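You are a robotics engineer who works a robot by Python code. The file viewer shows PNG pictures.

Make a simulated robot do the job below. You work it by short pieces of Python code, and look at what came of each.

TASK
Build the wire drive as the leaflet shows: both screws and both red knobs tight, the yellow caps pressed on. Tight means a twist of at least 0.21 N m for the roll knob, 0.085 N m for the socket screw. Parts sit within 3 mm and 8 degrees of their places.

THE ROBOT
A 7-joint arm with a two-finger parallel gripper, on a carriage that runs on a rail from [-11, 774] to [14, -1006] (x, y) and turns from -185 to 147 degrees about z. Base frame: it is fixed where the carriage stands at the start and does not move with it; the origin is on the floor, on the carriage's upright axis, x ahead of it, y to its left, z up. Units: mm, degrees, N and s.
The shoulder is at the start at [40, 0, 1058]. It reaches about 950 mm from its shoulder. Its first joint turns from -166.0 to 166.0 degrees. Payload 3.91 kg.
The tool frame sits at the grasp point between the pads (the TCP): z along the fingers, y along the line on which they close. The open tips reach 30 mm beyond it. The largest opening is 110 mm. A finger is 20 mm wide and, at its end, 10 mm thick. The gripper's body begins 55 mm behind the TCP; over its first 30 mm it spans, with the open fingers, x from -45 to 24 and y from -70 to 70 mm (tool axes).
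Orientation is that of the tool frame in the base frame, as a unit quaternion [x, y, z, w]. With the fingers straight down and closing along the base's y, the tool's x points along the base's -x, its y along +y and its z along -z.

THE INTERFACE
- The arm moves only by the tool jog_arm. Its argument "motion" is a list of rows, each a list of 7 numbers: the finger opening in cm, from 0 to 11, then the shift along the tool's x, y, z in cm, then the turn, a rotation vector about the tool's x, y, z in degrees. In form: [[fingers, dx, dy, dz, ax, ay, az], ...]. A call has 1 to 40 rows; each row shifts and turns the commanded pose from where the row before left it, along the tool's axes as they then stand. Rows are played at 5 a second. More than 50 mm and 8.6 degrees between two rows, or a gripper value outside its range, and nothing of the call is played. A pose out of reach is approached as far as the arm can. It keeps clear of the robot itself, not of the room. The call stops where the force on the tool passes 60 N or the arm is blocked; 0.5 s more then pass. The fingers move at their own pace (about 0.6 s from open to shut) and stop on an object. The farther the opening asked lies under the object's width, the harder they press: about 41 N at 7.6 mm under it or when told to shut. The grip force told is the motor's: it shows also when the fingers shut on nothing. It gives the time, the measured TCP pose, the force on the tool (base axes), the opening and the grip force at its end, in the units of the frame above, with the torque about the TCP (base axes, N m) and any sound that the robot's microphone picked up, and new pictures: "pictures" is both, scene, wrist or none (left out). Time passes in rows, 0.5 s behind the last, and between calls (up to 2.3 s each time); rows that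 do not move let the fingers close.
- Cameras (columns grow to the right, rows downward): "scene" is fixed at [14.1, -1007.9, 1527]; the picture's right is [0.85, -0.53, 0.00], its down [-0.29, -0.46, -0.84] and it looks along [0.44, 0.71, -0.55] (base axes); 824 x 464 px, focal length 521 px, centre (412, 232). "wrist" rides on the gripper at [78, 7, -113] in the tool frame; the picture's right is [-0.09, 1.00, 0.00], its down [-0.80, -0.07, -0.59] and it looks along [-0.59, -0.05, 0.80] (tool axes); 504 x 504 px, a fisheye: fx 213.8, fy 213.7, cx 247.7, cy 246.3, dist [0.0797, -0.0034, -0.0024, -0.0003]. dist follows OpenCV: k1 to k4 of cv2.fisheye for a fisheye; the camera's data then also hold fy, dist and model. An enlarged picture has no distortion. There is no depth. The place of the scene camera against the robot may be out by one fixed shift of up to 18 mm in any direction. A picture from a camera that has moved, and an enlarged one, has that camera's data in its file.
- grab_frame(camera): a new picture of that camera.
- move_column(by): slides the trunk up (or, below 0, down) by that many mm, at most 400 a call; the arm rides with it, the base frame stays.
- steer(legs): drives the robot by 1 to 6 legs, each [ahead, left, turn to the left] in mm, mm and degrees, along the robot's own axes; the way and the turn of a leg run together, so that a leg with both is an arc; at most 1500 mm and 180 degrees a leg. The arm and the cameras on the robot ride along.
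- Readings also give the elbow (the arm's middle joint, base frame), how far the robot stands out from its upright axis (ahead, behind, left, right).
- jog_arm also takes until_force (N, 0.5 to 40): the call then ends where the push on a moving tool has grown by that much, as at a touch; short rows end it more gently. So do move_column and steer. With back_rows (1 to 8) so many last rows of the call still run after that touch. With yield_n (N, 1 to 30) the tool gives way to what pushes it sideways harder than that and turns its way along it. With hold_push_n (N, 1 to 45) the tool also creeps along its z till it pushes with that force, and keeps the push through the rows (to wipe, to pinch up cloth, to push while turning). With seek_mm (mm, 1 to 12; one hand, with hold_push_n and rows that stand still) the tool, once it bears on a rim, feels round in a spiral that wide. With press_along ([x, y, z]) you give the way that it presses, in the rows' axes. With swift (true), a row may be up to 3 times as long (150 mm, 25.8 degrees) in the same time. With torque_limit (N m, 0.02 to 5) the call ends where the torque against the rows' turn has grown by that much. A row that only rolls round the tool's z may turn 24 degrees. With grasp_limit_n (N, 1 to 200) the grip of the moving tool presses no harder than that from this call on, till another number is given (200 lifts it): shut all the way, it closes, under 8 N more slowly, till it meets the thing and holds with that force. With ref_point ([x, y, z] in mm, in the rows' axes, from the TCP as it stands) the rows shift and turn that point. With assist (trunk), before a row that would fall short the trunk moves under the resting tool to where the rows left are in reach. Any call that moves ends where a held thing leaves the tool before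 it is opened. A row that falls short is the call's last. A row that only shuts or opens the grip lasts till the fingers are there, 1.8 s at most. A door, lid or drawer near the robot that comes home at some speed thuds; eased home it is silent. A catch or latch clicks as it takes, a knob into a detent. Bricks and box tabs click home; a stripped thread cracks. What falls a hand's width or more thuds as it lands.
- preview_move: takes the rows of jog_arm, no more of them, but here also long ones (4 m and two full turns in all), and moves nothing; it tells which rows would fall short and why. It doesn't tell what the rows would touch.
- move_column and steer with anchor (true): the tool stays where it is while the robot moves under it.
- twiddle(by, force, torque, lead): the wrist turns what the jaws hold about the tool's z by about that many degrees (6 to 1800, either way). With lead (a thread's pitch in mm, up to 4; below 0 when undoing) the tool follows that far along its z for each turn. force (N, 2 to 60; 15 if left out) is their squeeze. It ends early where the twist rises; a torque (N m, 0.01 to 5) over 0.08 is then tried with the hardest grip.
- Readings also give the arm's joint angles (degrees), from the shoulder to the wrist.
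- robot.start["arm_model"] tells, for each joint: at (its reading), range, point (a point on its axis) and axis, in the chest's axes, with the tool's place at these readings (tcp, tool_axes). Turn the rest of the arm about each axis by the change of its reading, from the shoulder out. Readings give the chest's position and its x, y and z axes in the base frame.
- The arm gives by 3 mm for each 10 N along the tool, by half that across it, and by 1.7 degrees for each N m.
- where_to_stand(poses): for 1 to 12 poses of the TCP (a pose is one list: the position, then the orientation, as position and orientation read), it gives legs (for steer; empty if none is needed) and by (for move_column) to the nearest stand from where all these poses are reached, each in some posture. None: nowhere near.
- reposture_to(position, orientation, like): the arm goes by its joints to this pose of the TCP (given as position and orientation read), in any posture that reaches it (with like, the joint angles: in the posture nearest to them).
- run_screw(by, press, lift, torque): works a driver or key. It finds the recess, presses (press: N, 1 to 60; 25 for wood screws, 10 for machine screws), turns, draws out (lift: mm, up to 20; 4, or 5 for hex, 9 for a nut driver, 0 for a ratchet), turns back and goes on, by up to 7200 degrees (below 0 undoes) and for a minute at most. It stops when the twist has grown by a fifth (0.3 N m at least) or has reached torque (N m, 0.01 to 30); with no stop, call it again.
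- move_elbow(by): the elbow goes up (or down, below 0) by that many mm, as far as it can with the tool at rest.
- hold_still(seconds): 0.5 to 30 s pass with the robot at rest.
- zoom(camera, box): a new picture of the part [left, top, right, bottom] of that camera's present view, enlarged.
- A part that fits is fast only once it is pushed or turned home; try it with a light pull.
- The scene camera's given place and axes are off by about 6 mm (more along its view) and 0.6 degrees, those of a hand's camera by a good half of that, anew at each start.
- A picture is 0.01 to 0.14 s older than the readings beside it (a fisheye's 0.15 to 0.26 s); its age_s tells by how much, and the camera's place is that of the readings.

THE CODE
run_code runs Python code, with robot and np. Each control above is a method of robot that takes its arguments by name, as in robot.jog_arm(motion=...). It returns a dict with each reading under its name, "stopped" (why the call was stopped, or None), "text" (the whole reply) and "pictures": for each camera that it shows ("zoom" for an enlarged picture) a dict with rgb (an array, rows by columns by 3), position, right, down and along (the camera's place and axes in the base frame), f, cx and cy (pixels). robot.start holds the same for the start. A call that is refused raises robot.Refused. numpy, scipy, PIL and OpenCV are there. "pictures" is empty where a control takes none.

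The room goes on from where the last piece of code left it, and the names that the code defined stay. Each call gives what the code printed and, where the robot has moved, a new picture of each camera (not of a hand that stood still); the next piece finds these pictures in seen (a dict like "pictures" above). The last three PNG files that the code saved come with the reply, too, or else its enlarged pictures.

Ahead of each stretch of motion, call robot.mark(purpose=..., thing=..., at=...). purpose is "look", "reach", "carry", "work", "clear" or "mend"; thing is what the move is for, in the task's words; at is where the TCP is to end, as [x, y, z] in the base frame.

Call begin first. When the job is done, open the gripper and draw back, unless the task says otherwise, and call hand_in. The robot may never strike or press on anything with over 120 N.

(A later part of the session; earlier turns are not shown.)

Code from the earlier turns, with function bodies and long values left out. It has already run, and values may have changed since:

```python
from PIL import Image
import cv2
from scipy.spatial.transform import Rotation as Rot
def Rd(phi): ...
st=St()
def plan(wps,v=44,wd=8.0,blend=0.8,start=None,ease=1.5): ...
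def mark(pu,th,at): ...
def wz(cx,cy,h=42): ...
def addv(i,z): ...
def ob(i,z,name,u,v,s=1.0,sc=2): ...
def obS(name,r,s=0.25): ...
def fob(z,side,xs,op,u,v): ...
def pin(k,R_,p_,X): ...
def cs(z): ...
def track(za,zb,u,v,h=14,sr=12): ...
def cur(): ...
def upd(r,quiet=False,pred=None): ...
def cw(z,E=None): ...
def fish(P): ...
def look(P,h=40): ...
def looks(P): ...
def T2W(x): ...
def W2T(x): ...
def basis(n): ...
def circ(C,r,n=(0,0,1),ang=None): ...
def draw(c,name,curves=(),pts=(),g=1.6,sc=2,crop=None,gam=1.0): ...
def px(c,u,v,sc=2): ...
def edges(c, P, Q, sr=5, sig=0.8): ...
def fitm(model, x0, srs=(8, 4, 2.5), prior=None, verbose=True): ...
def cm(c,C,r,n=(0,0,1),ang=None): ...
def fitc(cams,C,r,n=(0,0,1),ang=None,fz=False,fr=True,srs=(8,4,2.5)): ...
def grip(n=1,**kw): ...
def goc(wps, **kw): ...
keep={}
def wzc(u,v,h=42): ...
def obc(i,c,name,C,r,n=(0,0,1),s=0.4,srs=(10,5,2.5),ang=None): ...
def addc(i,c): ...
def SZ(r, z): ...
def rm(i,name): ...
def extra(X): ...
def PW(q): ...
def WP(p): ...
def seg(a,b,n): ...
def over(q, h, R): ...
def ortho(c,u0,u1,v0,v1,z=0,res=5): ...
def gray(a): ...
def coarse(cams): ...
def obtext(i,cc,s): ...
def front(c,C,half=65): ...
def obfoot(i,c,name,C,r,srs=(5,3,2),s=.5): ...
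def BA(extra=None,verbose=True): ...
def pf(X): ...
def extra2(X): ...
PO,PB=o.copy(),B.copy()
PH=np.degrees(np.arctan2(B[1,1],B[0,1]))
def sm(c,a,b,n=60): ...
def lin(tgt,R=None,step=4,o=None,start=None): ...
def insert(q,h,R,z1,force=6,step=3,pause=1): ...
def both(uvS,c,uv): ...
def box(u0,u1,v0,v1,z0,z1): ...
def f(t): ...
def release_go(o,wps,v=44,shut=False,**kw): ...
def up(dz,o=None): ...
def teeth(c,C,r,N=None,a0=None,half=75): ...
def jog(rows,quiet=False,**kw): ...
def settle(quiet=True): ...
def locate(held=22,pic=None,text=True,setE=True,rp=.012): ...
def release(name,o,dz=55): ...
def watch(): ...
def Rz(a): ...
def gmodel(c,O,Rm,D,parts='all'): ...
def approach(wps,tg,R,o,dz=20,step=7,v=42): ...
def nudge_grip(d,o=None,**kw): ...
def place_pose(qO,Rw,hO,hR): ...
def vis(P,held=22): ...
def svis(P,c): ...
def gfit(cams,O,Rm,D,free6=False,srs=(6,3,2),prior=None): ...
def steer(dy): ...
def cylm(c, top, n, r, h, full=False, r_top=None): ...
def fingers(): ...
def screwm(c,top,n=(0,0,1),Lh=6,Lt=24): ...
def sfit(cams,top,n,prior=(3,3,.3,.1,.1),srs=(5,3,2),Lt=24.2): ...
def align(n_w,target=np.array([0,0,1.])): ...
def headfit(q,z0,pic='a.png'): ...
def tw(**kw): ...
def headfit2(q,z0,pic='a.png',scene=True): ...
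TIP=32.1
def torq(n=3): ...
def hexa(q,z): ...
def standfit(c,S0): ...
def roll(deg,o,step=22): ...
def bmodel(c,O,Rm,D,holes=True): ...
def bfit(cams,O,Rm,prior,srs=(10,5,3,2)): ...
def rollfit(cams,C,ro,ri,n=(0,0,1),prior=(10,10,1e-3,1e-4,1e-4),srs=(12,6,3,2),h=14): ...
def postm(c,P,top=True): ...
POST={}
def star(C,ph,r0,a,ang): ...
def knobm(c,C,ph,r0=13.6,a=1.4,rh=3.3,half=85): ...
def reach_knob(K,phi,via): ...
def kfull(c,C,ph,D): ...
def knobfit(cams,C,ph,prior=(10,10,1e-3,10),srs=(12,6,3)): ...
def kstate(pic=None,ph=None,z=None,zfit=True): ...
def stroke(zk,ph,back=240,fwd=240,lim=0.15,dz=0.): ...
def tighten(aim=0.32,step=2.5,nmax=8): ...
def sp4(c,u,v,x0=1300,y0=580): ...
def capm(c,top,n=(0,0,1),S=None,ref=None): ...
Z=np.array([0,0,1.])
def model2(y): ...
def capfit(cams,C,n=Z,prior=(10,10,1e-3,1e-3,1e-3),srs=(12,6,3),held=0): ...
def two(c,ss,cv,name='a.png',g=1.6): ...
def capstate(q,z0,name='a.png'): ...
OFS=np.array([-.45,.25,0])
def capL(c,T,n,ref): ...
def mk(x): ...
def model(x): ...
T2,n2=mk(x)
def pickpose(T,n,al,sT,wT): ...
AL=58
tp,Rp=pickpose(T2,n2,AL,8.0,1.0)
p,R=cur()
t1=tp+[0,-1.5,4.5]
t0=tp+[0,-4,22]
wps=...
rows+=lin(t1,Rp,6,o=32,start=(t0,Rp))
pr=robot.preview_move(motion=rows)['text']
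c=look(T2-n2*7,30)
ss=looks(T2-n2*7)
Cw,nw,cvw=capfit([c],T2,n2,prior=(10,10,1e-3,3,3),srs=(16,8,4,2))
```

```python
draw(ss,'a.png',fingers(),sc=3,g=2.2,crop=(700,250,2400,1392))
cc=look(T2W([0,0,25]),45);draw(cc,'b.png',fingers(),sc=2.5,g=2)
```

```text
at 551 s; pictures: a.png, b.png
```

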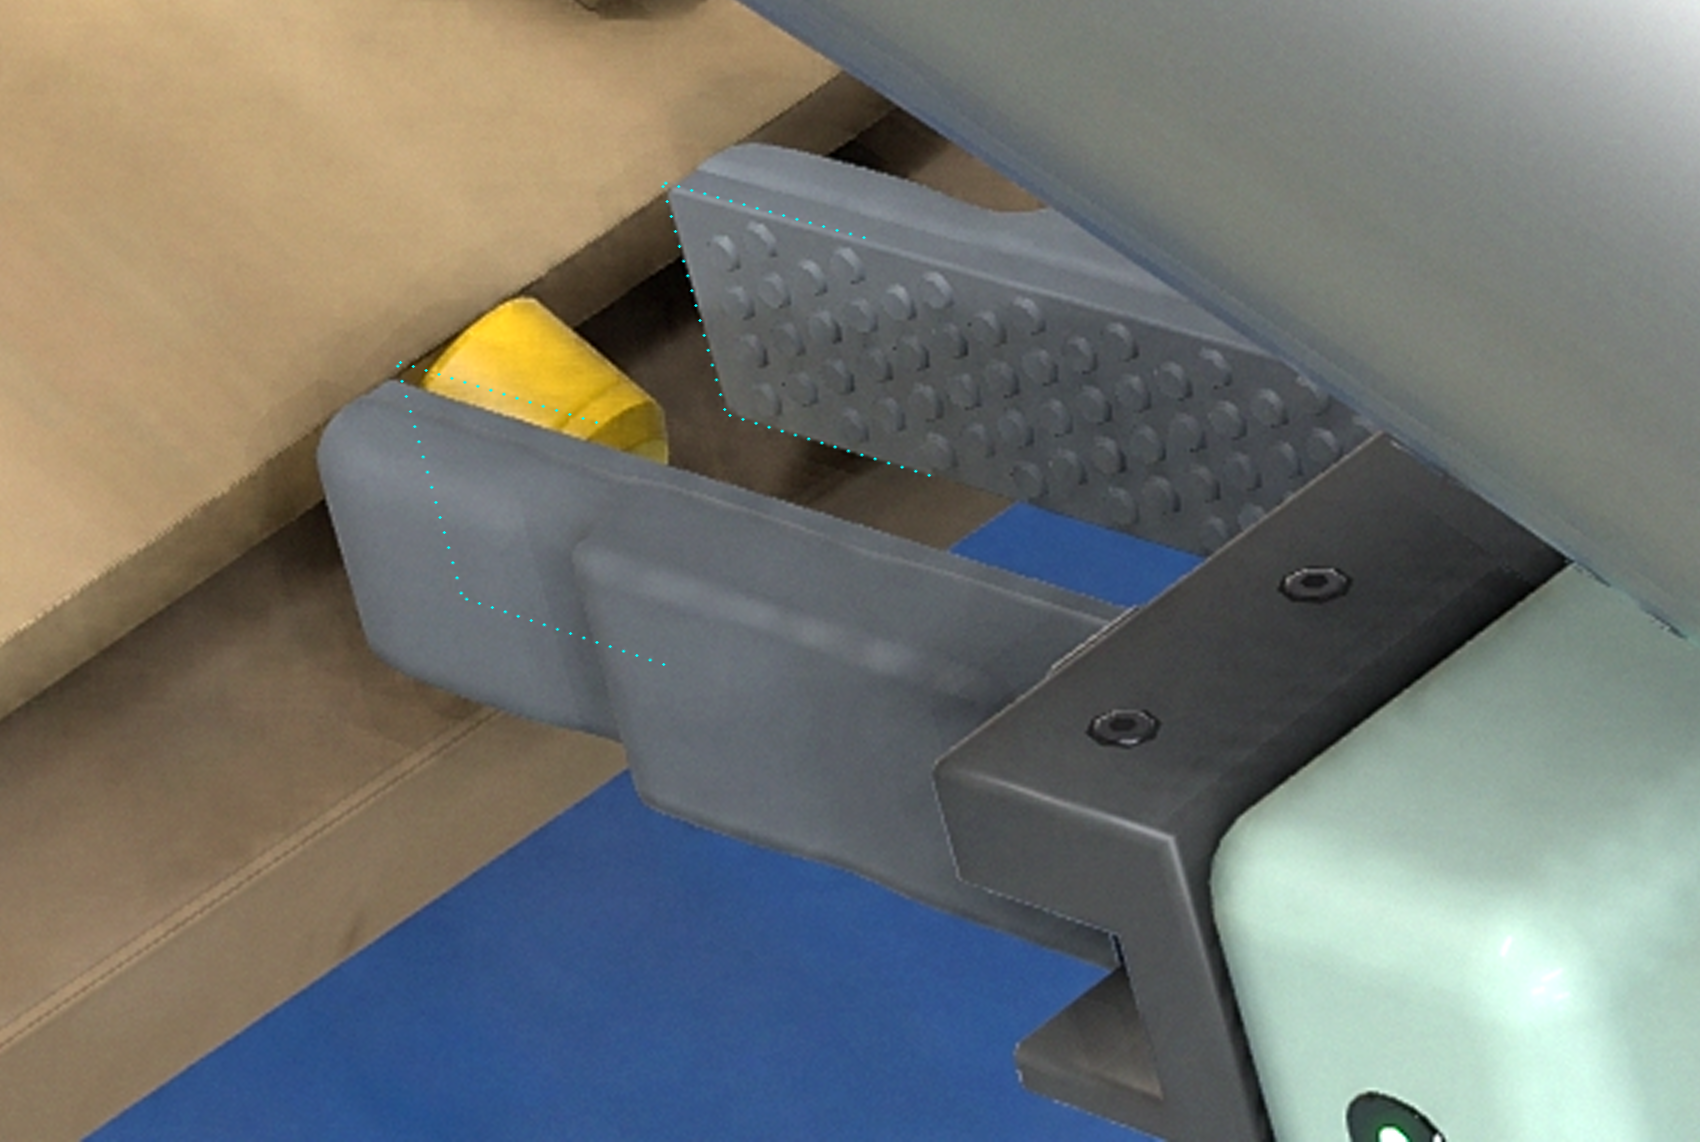

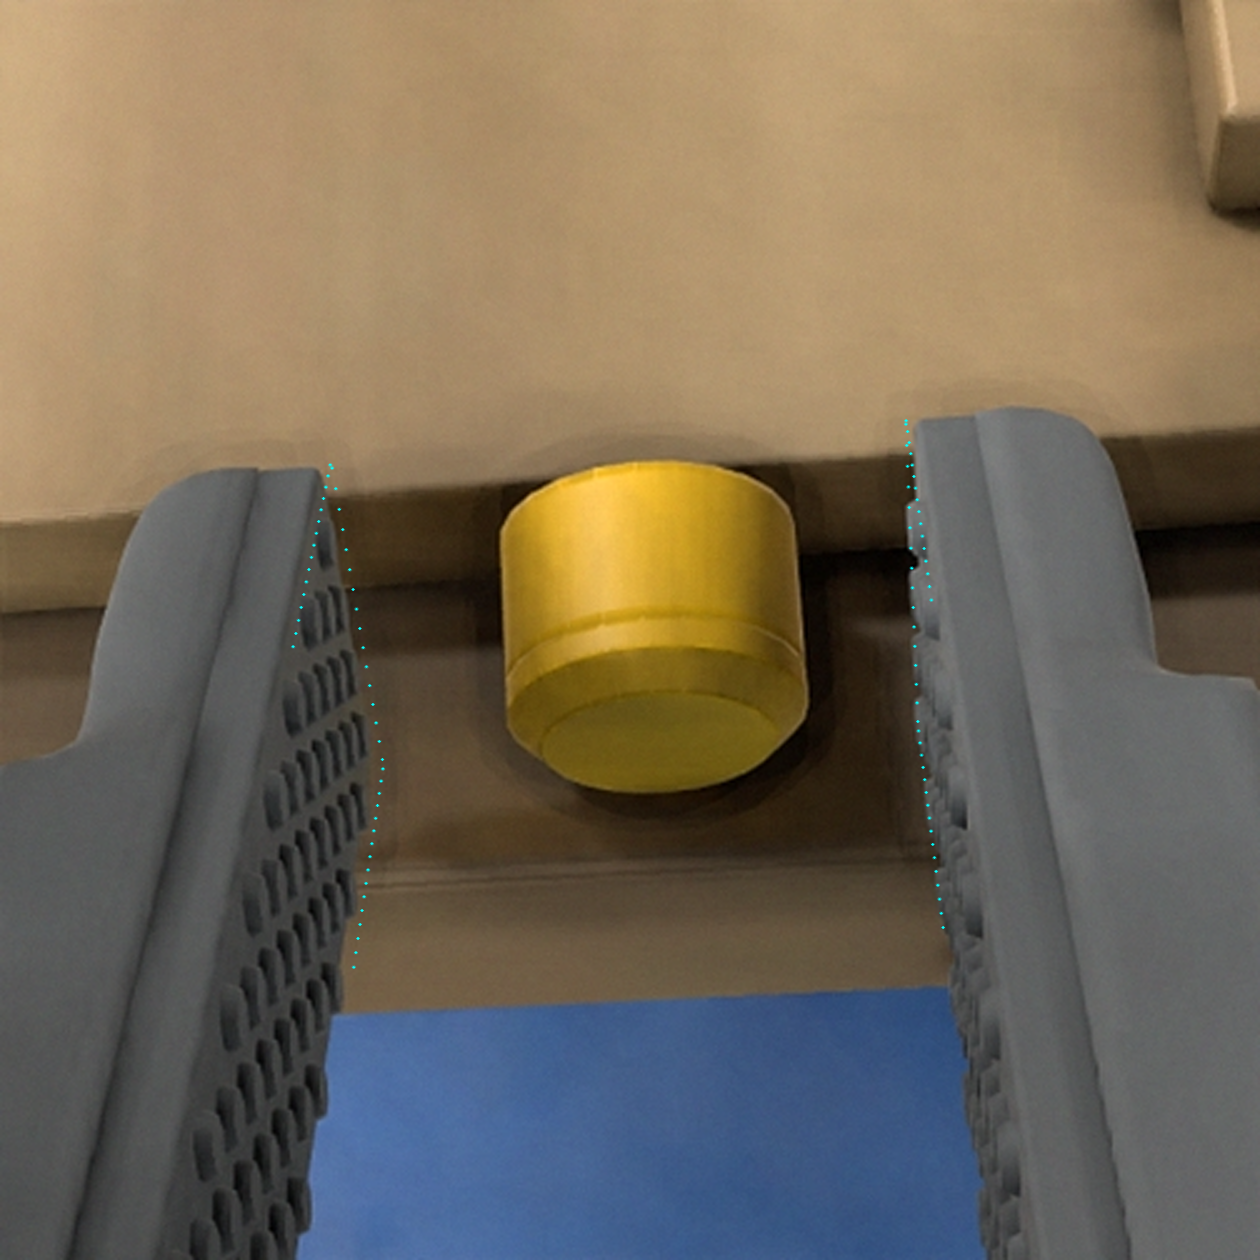

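```python
p,R=cur();st.E=(p+[.4,-.4,-.6],R);st.var=.08
n2=np.array([0.042,-1,0]);n2/=np.linalg.norm(n2)
tp,Rp=pickpose(T2,n2,AL,9.3,1.2);print(tp-cur()[0])
jog(lin(tp,Rp,3,o=32)+[[3.2,0,0,0,0,0,0]],until_force=4);settle()
c=look(T2-n2*7,30);ss=looks(T2-n2*7)
Cw,nw,cvw=capfit([c],T2,n2,prior=(10,10,1e-3,3,3),srs=(16,8,4,2));print(Cw-T2,nw,W2T(Cw),W2T(Cw-nw*14))
two(c,ss,[cvw[0]+fingers(),fingers()],g=2.2)
```

```text
[ 0.83  1.94 -6.36]
t 551.8 p [ 506.42 -761.27  905.31] (meas-pred [-0.94  1.31 -0.09]) yaw -87.47 z-axis [-0.036, 0.849, -0.527] F [-0.1, 0.5, 0.2] T [0.0, 0.02, 0.0] open 31.5 grip 0.0 stopped None
    joint angles: [44.4, 70.5, -9.5, 48.4, 41.8, 111.3, 32.6] | joints allow a turn about the tool's z of: [140.0, -240.0]
    err [ 4.91  1.98 -1.26] [0.02 0.01 0.5 ]
mean F [0.18, 0.13, 0.08] T [0.01, 0.03, 0.01] err [ 4.93  1.78 -1.06] [-0.07 -0.02  0.51]
fit [-1.22  1.29 -0.    0.28 -1.07] med res 0.18 out 0.01
[-1.22  1.29 -0.  ] [ 0.05 -1.   -0.02] [-5.87 -0.6  25.14] [ 1.75 -0.63 36.89]
at 552 s; pictures: scene, wrist, a.png
```

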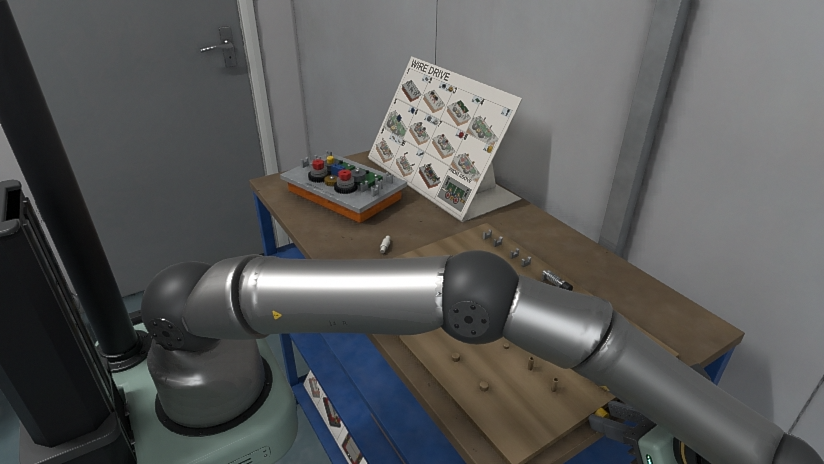

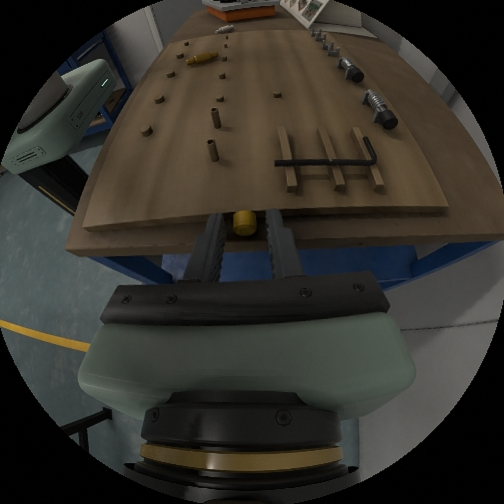

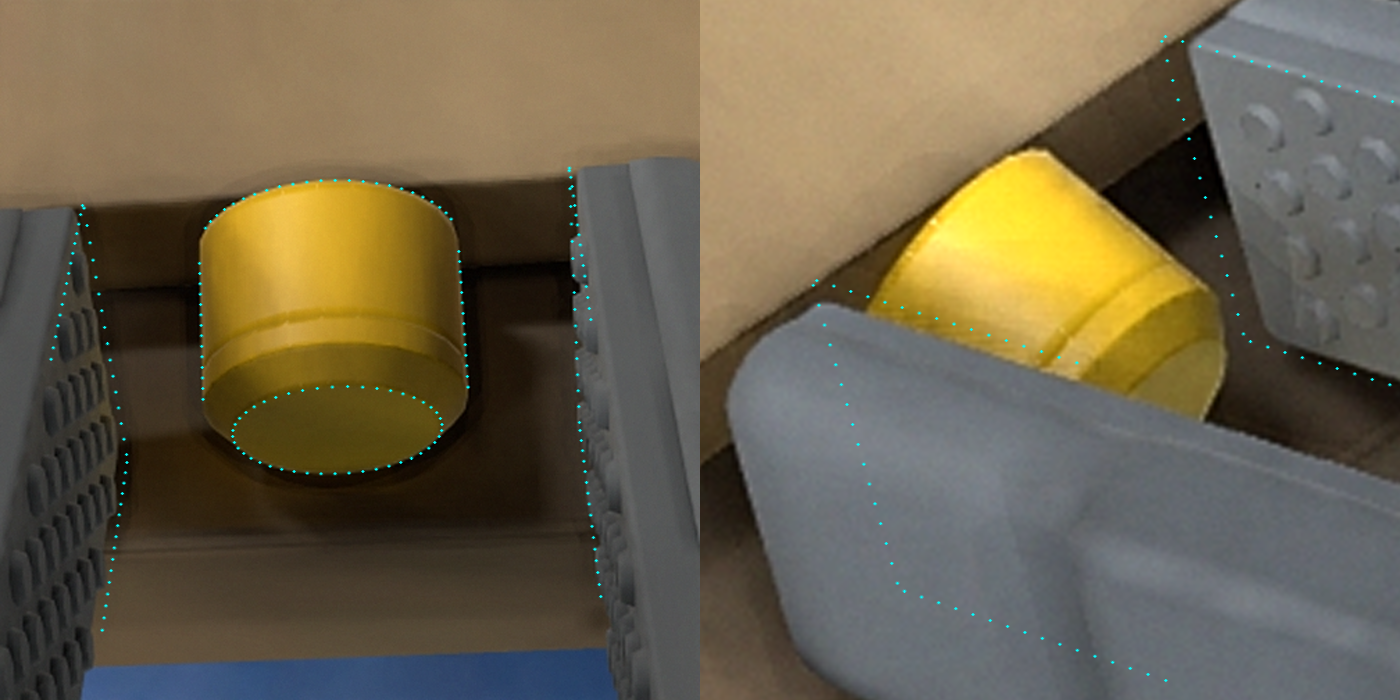

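```python
nudge_grip([0,-.45,0]);settle()
c=look(T2-n2*7,30);ss=looks(T2-n2*7)
Cw,nw,cvw=capfit([c],T2W([-5.87,-.15,25.14]),n2,prior=(10,10,1e-3,5,5),srs=(16,8,4,2));print(Cw-T2,nw,W2T(Cw),W2T(Cw-nw*14))
hT=W2T(Cw);hn=cur()[1].T@nw;keep['cap2hold']=c
two(c,ss,[cvw[0],[]],g=2.2)
```

```text
t 553.4 p [ 505.93 -760.97  905.46] (meas-pred [0.31 0.15 0.07]) yaw -87.46 z-axis [-0.035, 0.848, -0.528] F [1.3, 0.4, 0.2] T [0.04, 0.0, -0.02] open 16.3 grip 40.8 stopped None
    mean force: [0.04, -0.24, -0.24] | joint angles: [44.4, 70.5, -9.6, 48.4, 41.8, 111.3, 32.6] | joints allow a turn about the tool's z of: [140.0, -240.0]
    err [ 5.38  1.79 -1.06] [-0.07 -0.02  0.51]
mean F [0.09, -0.11, 0.11] T [-0.02, -0.02, -0.03] err [ 5.38  1.79 -1.06] [-0.07 -0.02  0.51]
fit [-0.22  0.99  0.   -2.31 -0.2 ] med res 0.17 out 0.01
[-1.17  2.41  0.06] [ 0. -1. -0.] [-5.34 -0.32 25.99] [ 2.09  0.28 37.84]
at 554 s; pictures: scene, wrist, a.png
```

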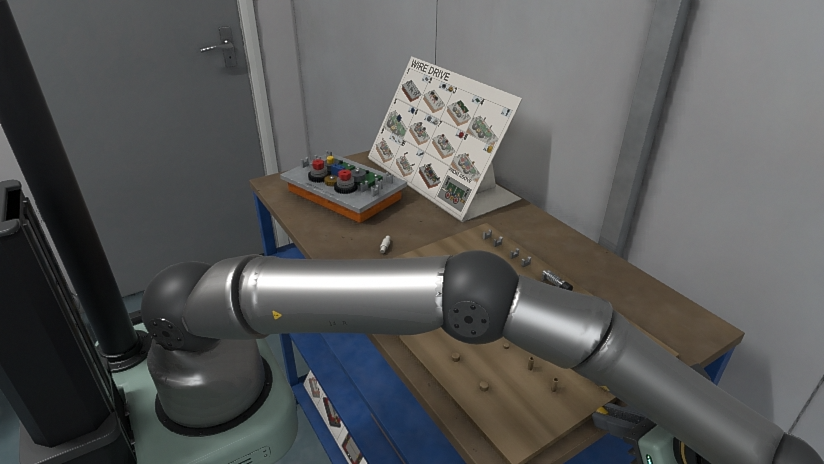

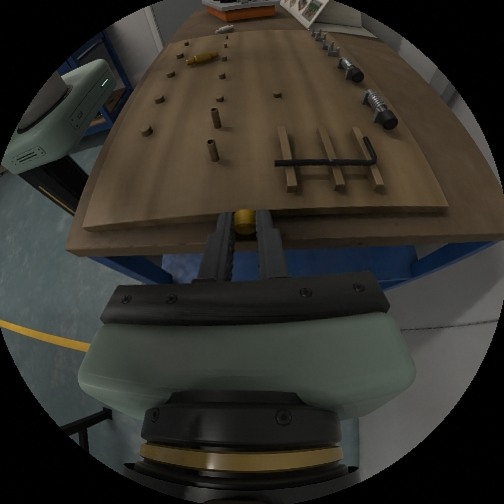

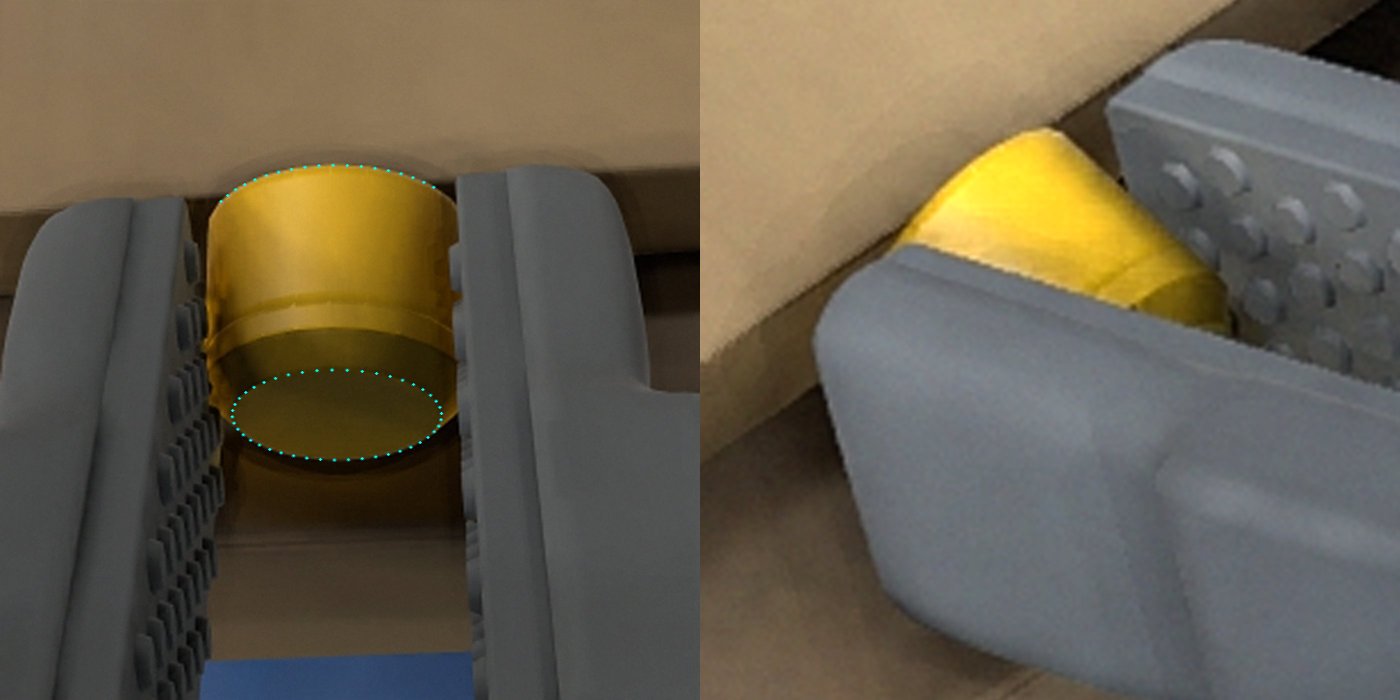

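```python
r=upd(robot.hold_still(seconds=1.0),True,(cur()[0].copy(),.01));print(r['opening'],r['mean force'])
def heldcap(srs=(12,6,3),extra=[],pz=1e-3):
    c=look(T2W(hT-hn*7),30);R=cur()[1]
    Cw,nw,cv=capfit([c]+extra,T2W(hT),R@hn,prior=(10,10,pz,5,5),srs=srs);print('top',W2T(Cw),'bottom',W2T(Cw-nw*14),'n',R.T@nw,'plate',WP(Cw-nw*14),PB.T@nw if PB.shape==(3,3) else None)
    return c,Cw,nw,cv
c,Cw,nw,cv=heldcap()
```

```text
16.3 [-0.19, 0.1, -0.02]
fit [0.   0.01 0.   0.04 0.18] med res 0.20 out 0.01
top [-5.33 -0.32 26.  ] bottom [ 2.06  0.27 37.88] n [-0.53 -0.04 -0.85] plate [ 747.98 -207.72  -40.48] [ 0.94 -0.34 -0.  ]
at 555 s; pictures: scene, wrist, 1166_zoom.png
```

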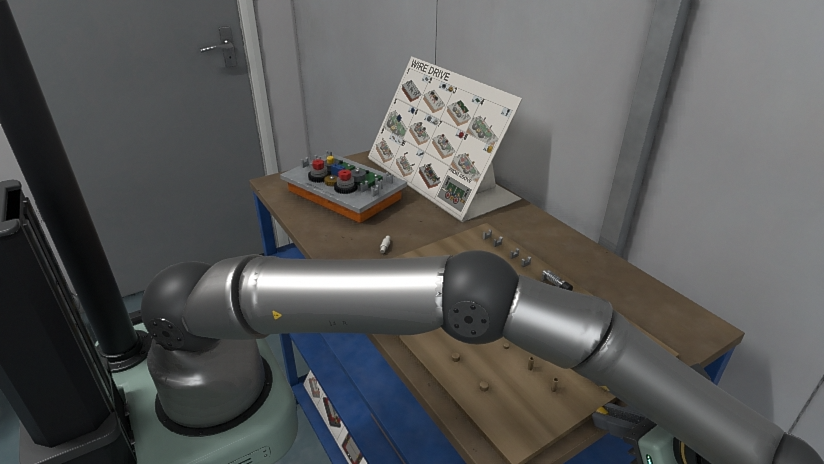

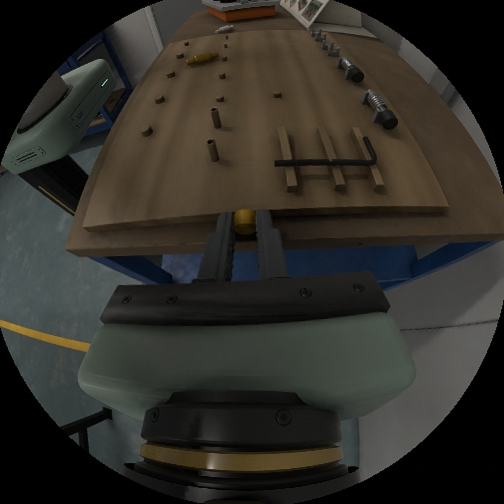

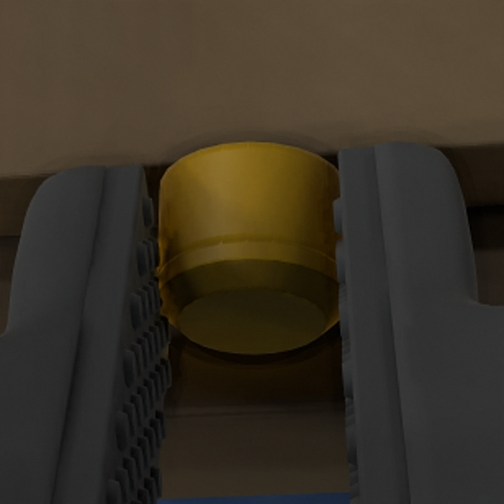

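```python
def rot_to(a,b):
    a=a/np.linalg.norm(a);b=b/np.linalg.norm(b);ax=np.cross(a,b);s=np.linalg.norm(ax)
    return np.eye(3) if s<1e-9 else Rot.from_rotvec(ax/s*np.arctan2(s,a@b)).as_matrix()
hT=W2T(Cw);hn=cur()[1].T@nw;hB=hT-hn*14
R0=Rd(PH-3);Rf=rot_to(R0@hn,Z)@R0;print(Rf,Rf@hn)
qP=np.array(POST['R'][:2]);tg=over(list(qP)+[40],hB,Rf);p,R=cur()
mark('carry','yellow cap',over(list(qP)+[26],hB,Rf))
t0=tg+[0,0,16]
wps=[(p+[0,-3,22],R,0),(p+[0,10,70],R,0),(np.array([500,-620,1030.]),pickpose(T2,n2,25,9,2)[1],0),(np.array([490,-250,1050.]),Rd(-25),0),(tg+[0,0,42],Rf,0),(t0,Rf,0)]
rows,_=plan(wps,v=44,ease=2,blend=.6);rows+=lin(tg,Rf,6,o=0,start=(t0,Rf))
pr=robot.preview_move(motion=rows)['text'];print(len(rows),pr,np.round(rows[:3],2))
assert 'every row' in pr
jog(rows);settle()
locate(held=11,pic='b.png')
ss=looks(T2W(hB));c,Cw,nw,cv=heldcap()
post=[circ(PW(list(qP)+[z_]),r_) for z_,r_ in((26,5),(35,3.5))]
two(c,ss,[cv[0]+post,[m[1] for m in capm(ss,Cw,nw)]+post])
```

```text
[[-0.81 -0.28  0.52]
 [-0.26  0.96  0.12]
 [-0.53 -0.04 -0.85]] [ 0. -0.  1.]
27 every row is in reach [[ 0.    1.1   0.   -0.8   0.    0.   -0.  ]
 [ 0.    3.12  0.04 -1.35  0.    0.    0.  ]
 [ 0.    3.43  0.04  0.19  0.01 -3.42  0.03]]
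t 560.7 p [ 479.51   10.86 1002.5 ] (meas-pred [ 1.15 -2.57  1.57]) yaw 16.41 z-axis [0.515, 0.115, -0.849] F [-0.3, -0.4, 0.6] T [-0.01, -0.01, -0.01] open 16.3 grip 40.4 stopped None
    joint angles: [-50.0, 28.4, 0.5, 101.0, -39.8, 30.6, 64.3] | joints allow a turn about the tool's z of: [190.0, -250.0]
    err [-0.45 -0.89 -0.42] [-0.05  0.11  0.43]
mean F [0.14, 0.0, -0.06] T [0.02, -0.04, 0.01] err [-0.66 -0.94 -0.23] [-0.05  0.12  0.43]
locate [-1.15 -0.12 -1.09  0.01 -0.    0.02] ncc 0.97 med [(0, 0.19), (1, 0.12), (3, 1.96), (4, 0.32), (5, 1.73), (6, 0.18), (7, 1.05)]
fit [ 0.08  0.01 -0.    0.77  0.17] med res 0.30 out 0.11
top [-5.4  -0.33 26.04] bottom [ 2.15  0.27 37.81] n [-0.54 -0.04 -0.84] plate [47.98 39.94 40.57] [0.   0.02 1.  ]
at 561 s; pictures: scene, wrist, b.png, a.png
```

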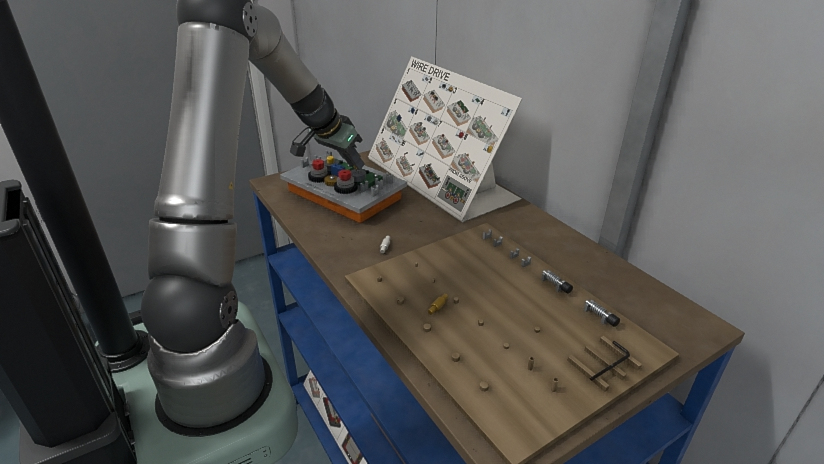

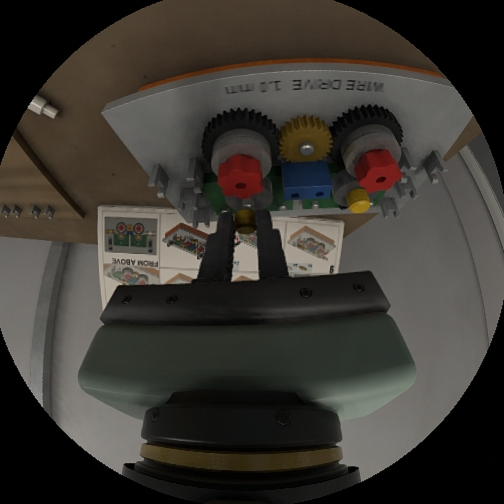

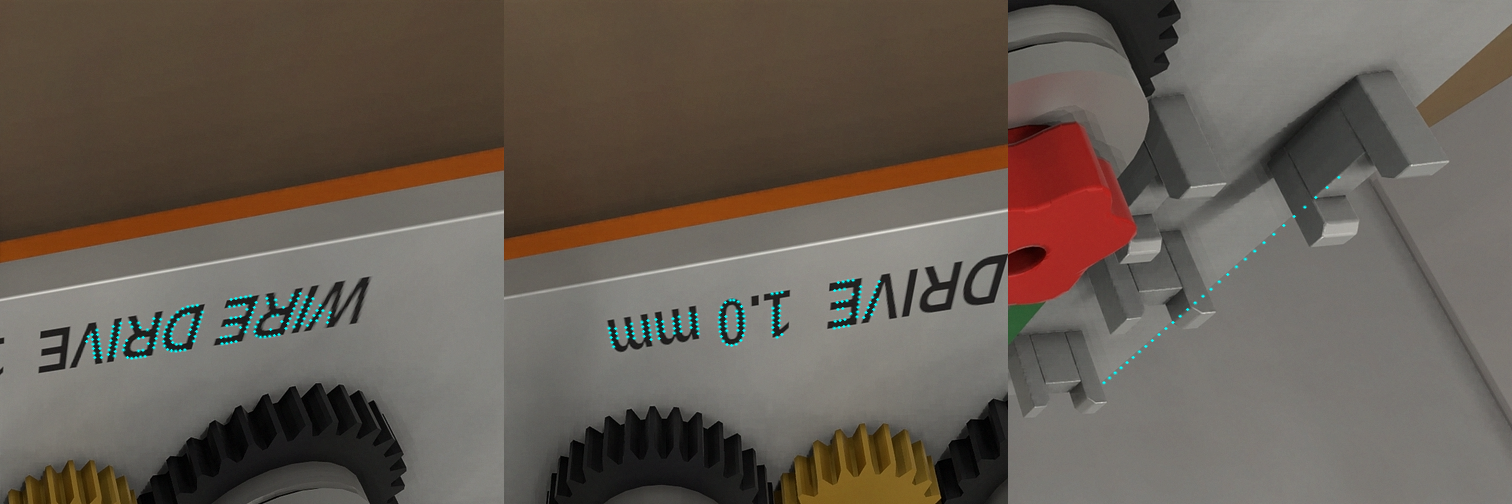

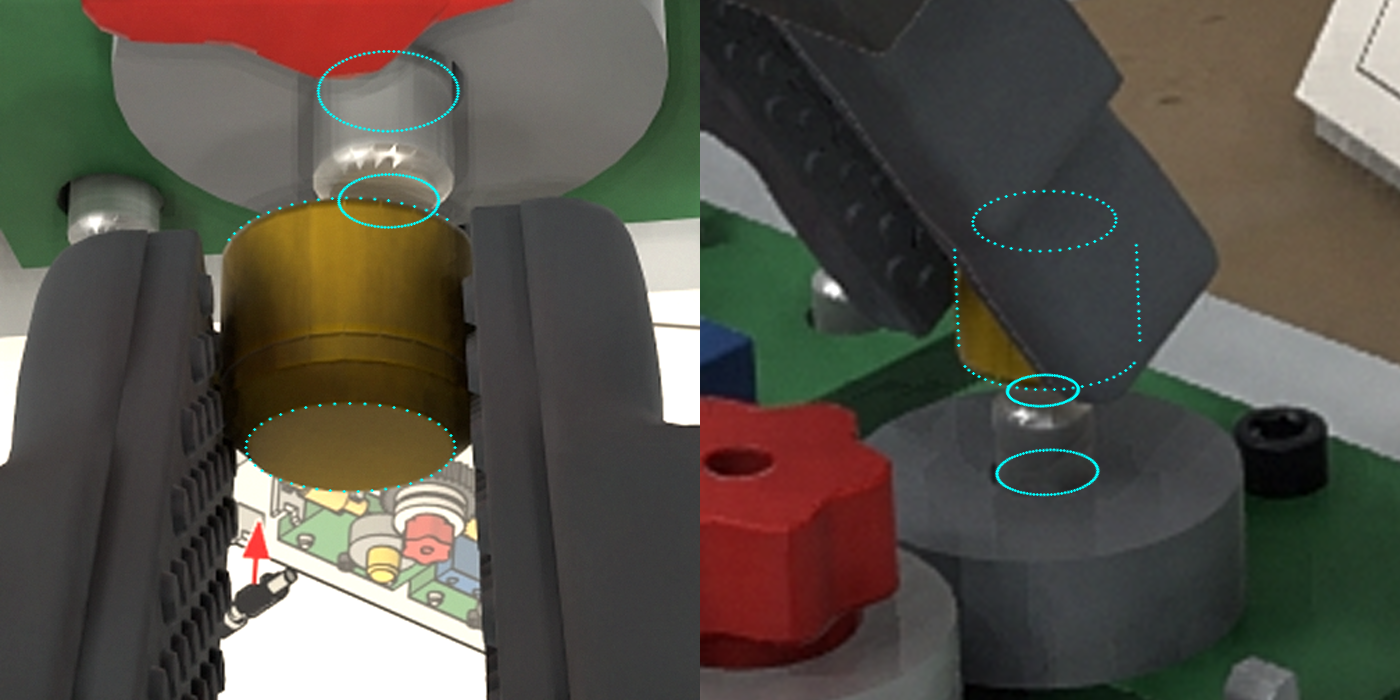

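```python
hT=W2T(Cw);hn=cur()[1].T@nw;hB=hT-hn*14
Rf=rot_to(nw+Z*.6,Z)@cur()[1]
r=insert([45.8,40.9],hB,Rf,25.2,force=7,step=1.5);settle()
ss=looks(T2W(hB));c,Cw,nw,cv=heldcap()
two(c,ss,[cv[0],[m[1] for m in capm(ss,PW([45.5,41.2,40])+OFS*.5,Z)]],g=2.2)
```

```text
t 564.2 p [480.    13.62 988.78] (meas-pred [1.96 0.6  2.8 ]) yaw 16.43 z-axis [0.526, 0.118, -0.842] F [-0.1, -1.3, 3.1] T [-0.04, -0.04, -0.04] open 16.3 grip 40.4 stopped None
    joint angles: [-51.9, 29.7, -1.5, 101.7, -42.1, 28.5, 67.5] | joints allow a turn about the tool's z of: [190.0, -260.0] | heard: snap
    err [ 0.17 -0.47  1.42] [-0.02 -0.08  0.48]
held at [45.93 43.06 28.06]
mean F [-1.27, -2.26, 2.19] T [-0.06, 0.06, -0.07] err [-0.54 -0.76  0.9 ] [-0.09  0.11  0.37]
fit [ 0.09  0.06 -0.   -0.33 -0.14] med res 0.18 out 0.14
top [-5.49 -0.3  26.1 ] bottom [ 1.99  0.32 37.91] n [-0.53 -0.04 -0.84] plate [45.96 42.61 27.65] [ 0. -0.  1.]
at 565 s; pictures: scene, wrist, a.png
```

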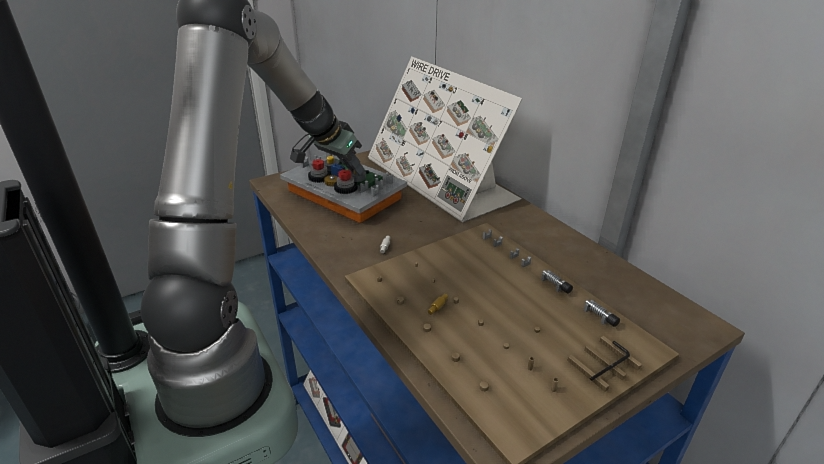

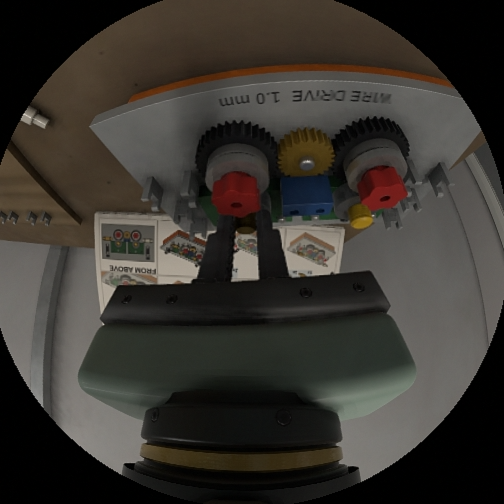

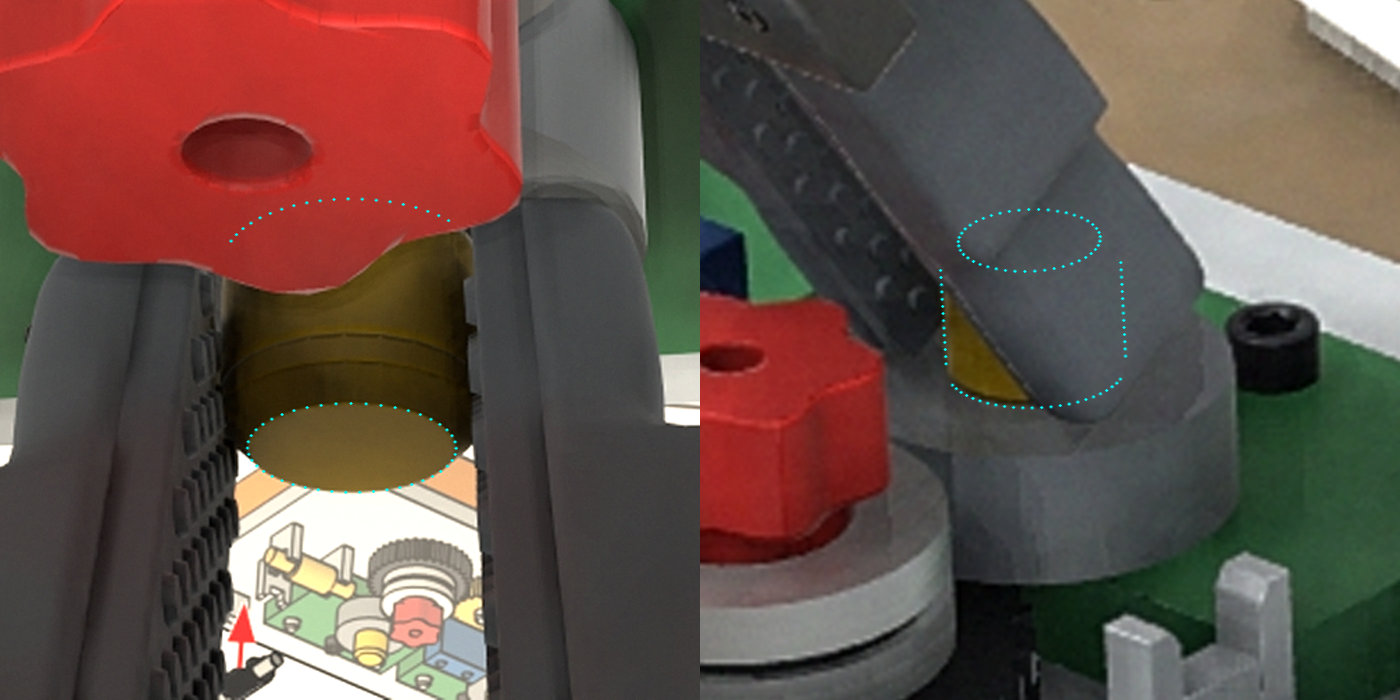

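```python
mark('work','yellow cap',cur()[0])
def wrow(d,o=0): 
    t=cur()[1].T@np.array(d,float)/10;return [o/10,t[0],t[1],t[2],0,0,0]
jog([wrow([0,-.15,-1.3])]*2+[[0]*7]*2)
jog([wrow([0,0,1.65])]*3+[[0]*7]*2)
ss=looks(PW([45.5,41.2,26]));c,Cw,nw,cv=heldcap()
two(c,ss,[cv[0],[m[1] for m in capm(ss,PW([45.5,41.2,40])+OFS*.5,Z)]],g=2.2)
```

```text
t 565.6 p [479.57  13.46 988.36] (meas-pred [0.06 0.34 2.53]) yaw 16.40 z-axis [0.527, 0.116, -0.842] F [-0.8, -2.7, 6.3] T [-0.05, -0.01, -0.05] open 16.3 grip 40.8 stopped None
    mean force: [-1.43, -2.91, 6.71] | joint angles: [-52.0, 29.8, -1.5, 101.7, -42.2, 28.5, 67.6] | joints allow a turn about the tool's z of: [190.0, -260.0]
    err [-0.26 -0.33  3.6 ] [-0.09 -0.12  0.45]
t 566.7 p [479.34  12.73 988.82] (meas-pred [-0.23 -0.73 -4.49]) yaw 16.35 z-axis [0.521, 0.114, -0.846] F [-1.1, -3.2, -2.2] T [-0.08, 0.12, -0.03] open 16.3 grip 41.0 stopped None
    mean force: [-1.53, -2.6, -2.46] | joint angles: [-51.6, 29.8, -1.1, 101.5, -41.6, 29.0, 67.0] | joints allow a turn about the tool's z of: [190.0, -260.0]
    err [-0.5  -1.05 -0.89] [-0.19  0.31  0.38]
fit [ 0.1   0.06  0.   -0.14  0.03] med res 0.23 out 0.17
top [-5.5 -0.3 26.1] bottom [ 2.02  0.29 37.89] n [-0.54 -0.04 -0.84] plate [46.58 42.04 27.97] [-0.    0.01  1.  ]
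at 567 s; pictures: scene, wrist, a.png
```

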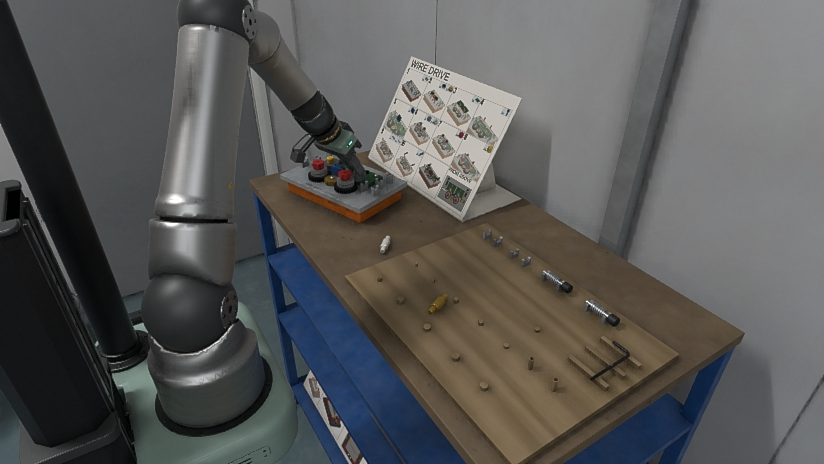

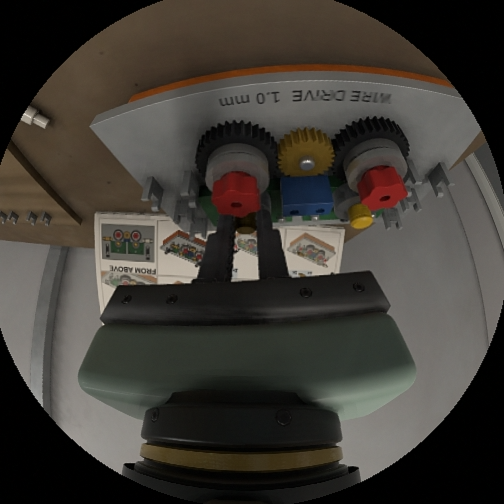

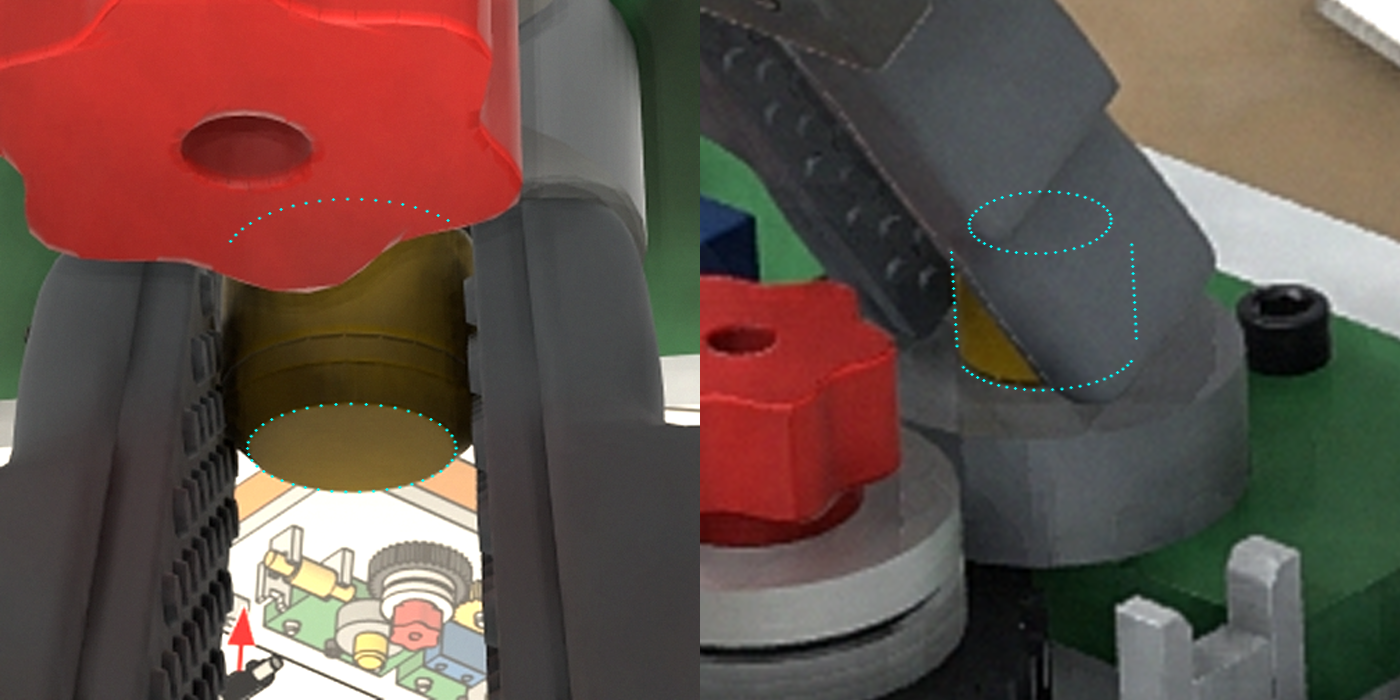

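```python
a=wz(128,245,36);b=wz(186,248,34)
Image.fromarray(np.hstack([np.rot90(cv2.resize(x['rgb'],None,fx=1.9,fy=1.9,interpolation=cv2.INTER_CUBIC),2) for x in(a,b)])).save('a.png')
sw=looks([452,-190,886]);sb=looks([434,-426,898]);keep['whiteS']=sw;keep['brassS']=sb
Image.fromarray(np.hstack([draw(sw,None,[],sc=4,crop=(1200,480,2100,1380),g=1.2),draw(sb,None,[],sc=4,crop=(1200,480,2100,1380),g=1.6)])).save('b.png')
Image.fromarray(np.vstack([np.hstack([draw(keep[k],None,[],sc=1.2,g=1.4) for k in ks]) for ks in(('white2','white3','white4'),('white','brass2','brass3'))])).save('c.png')
```

```text
at 567 s; pictures: a.png, b.png, c.png
```

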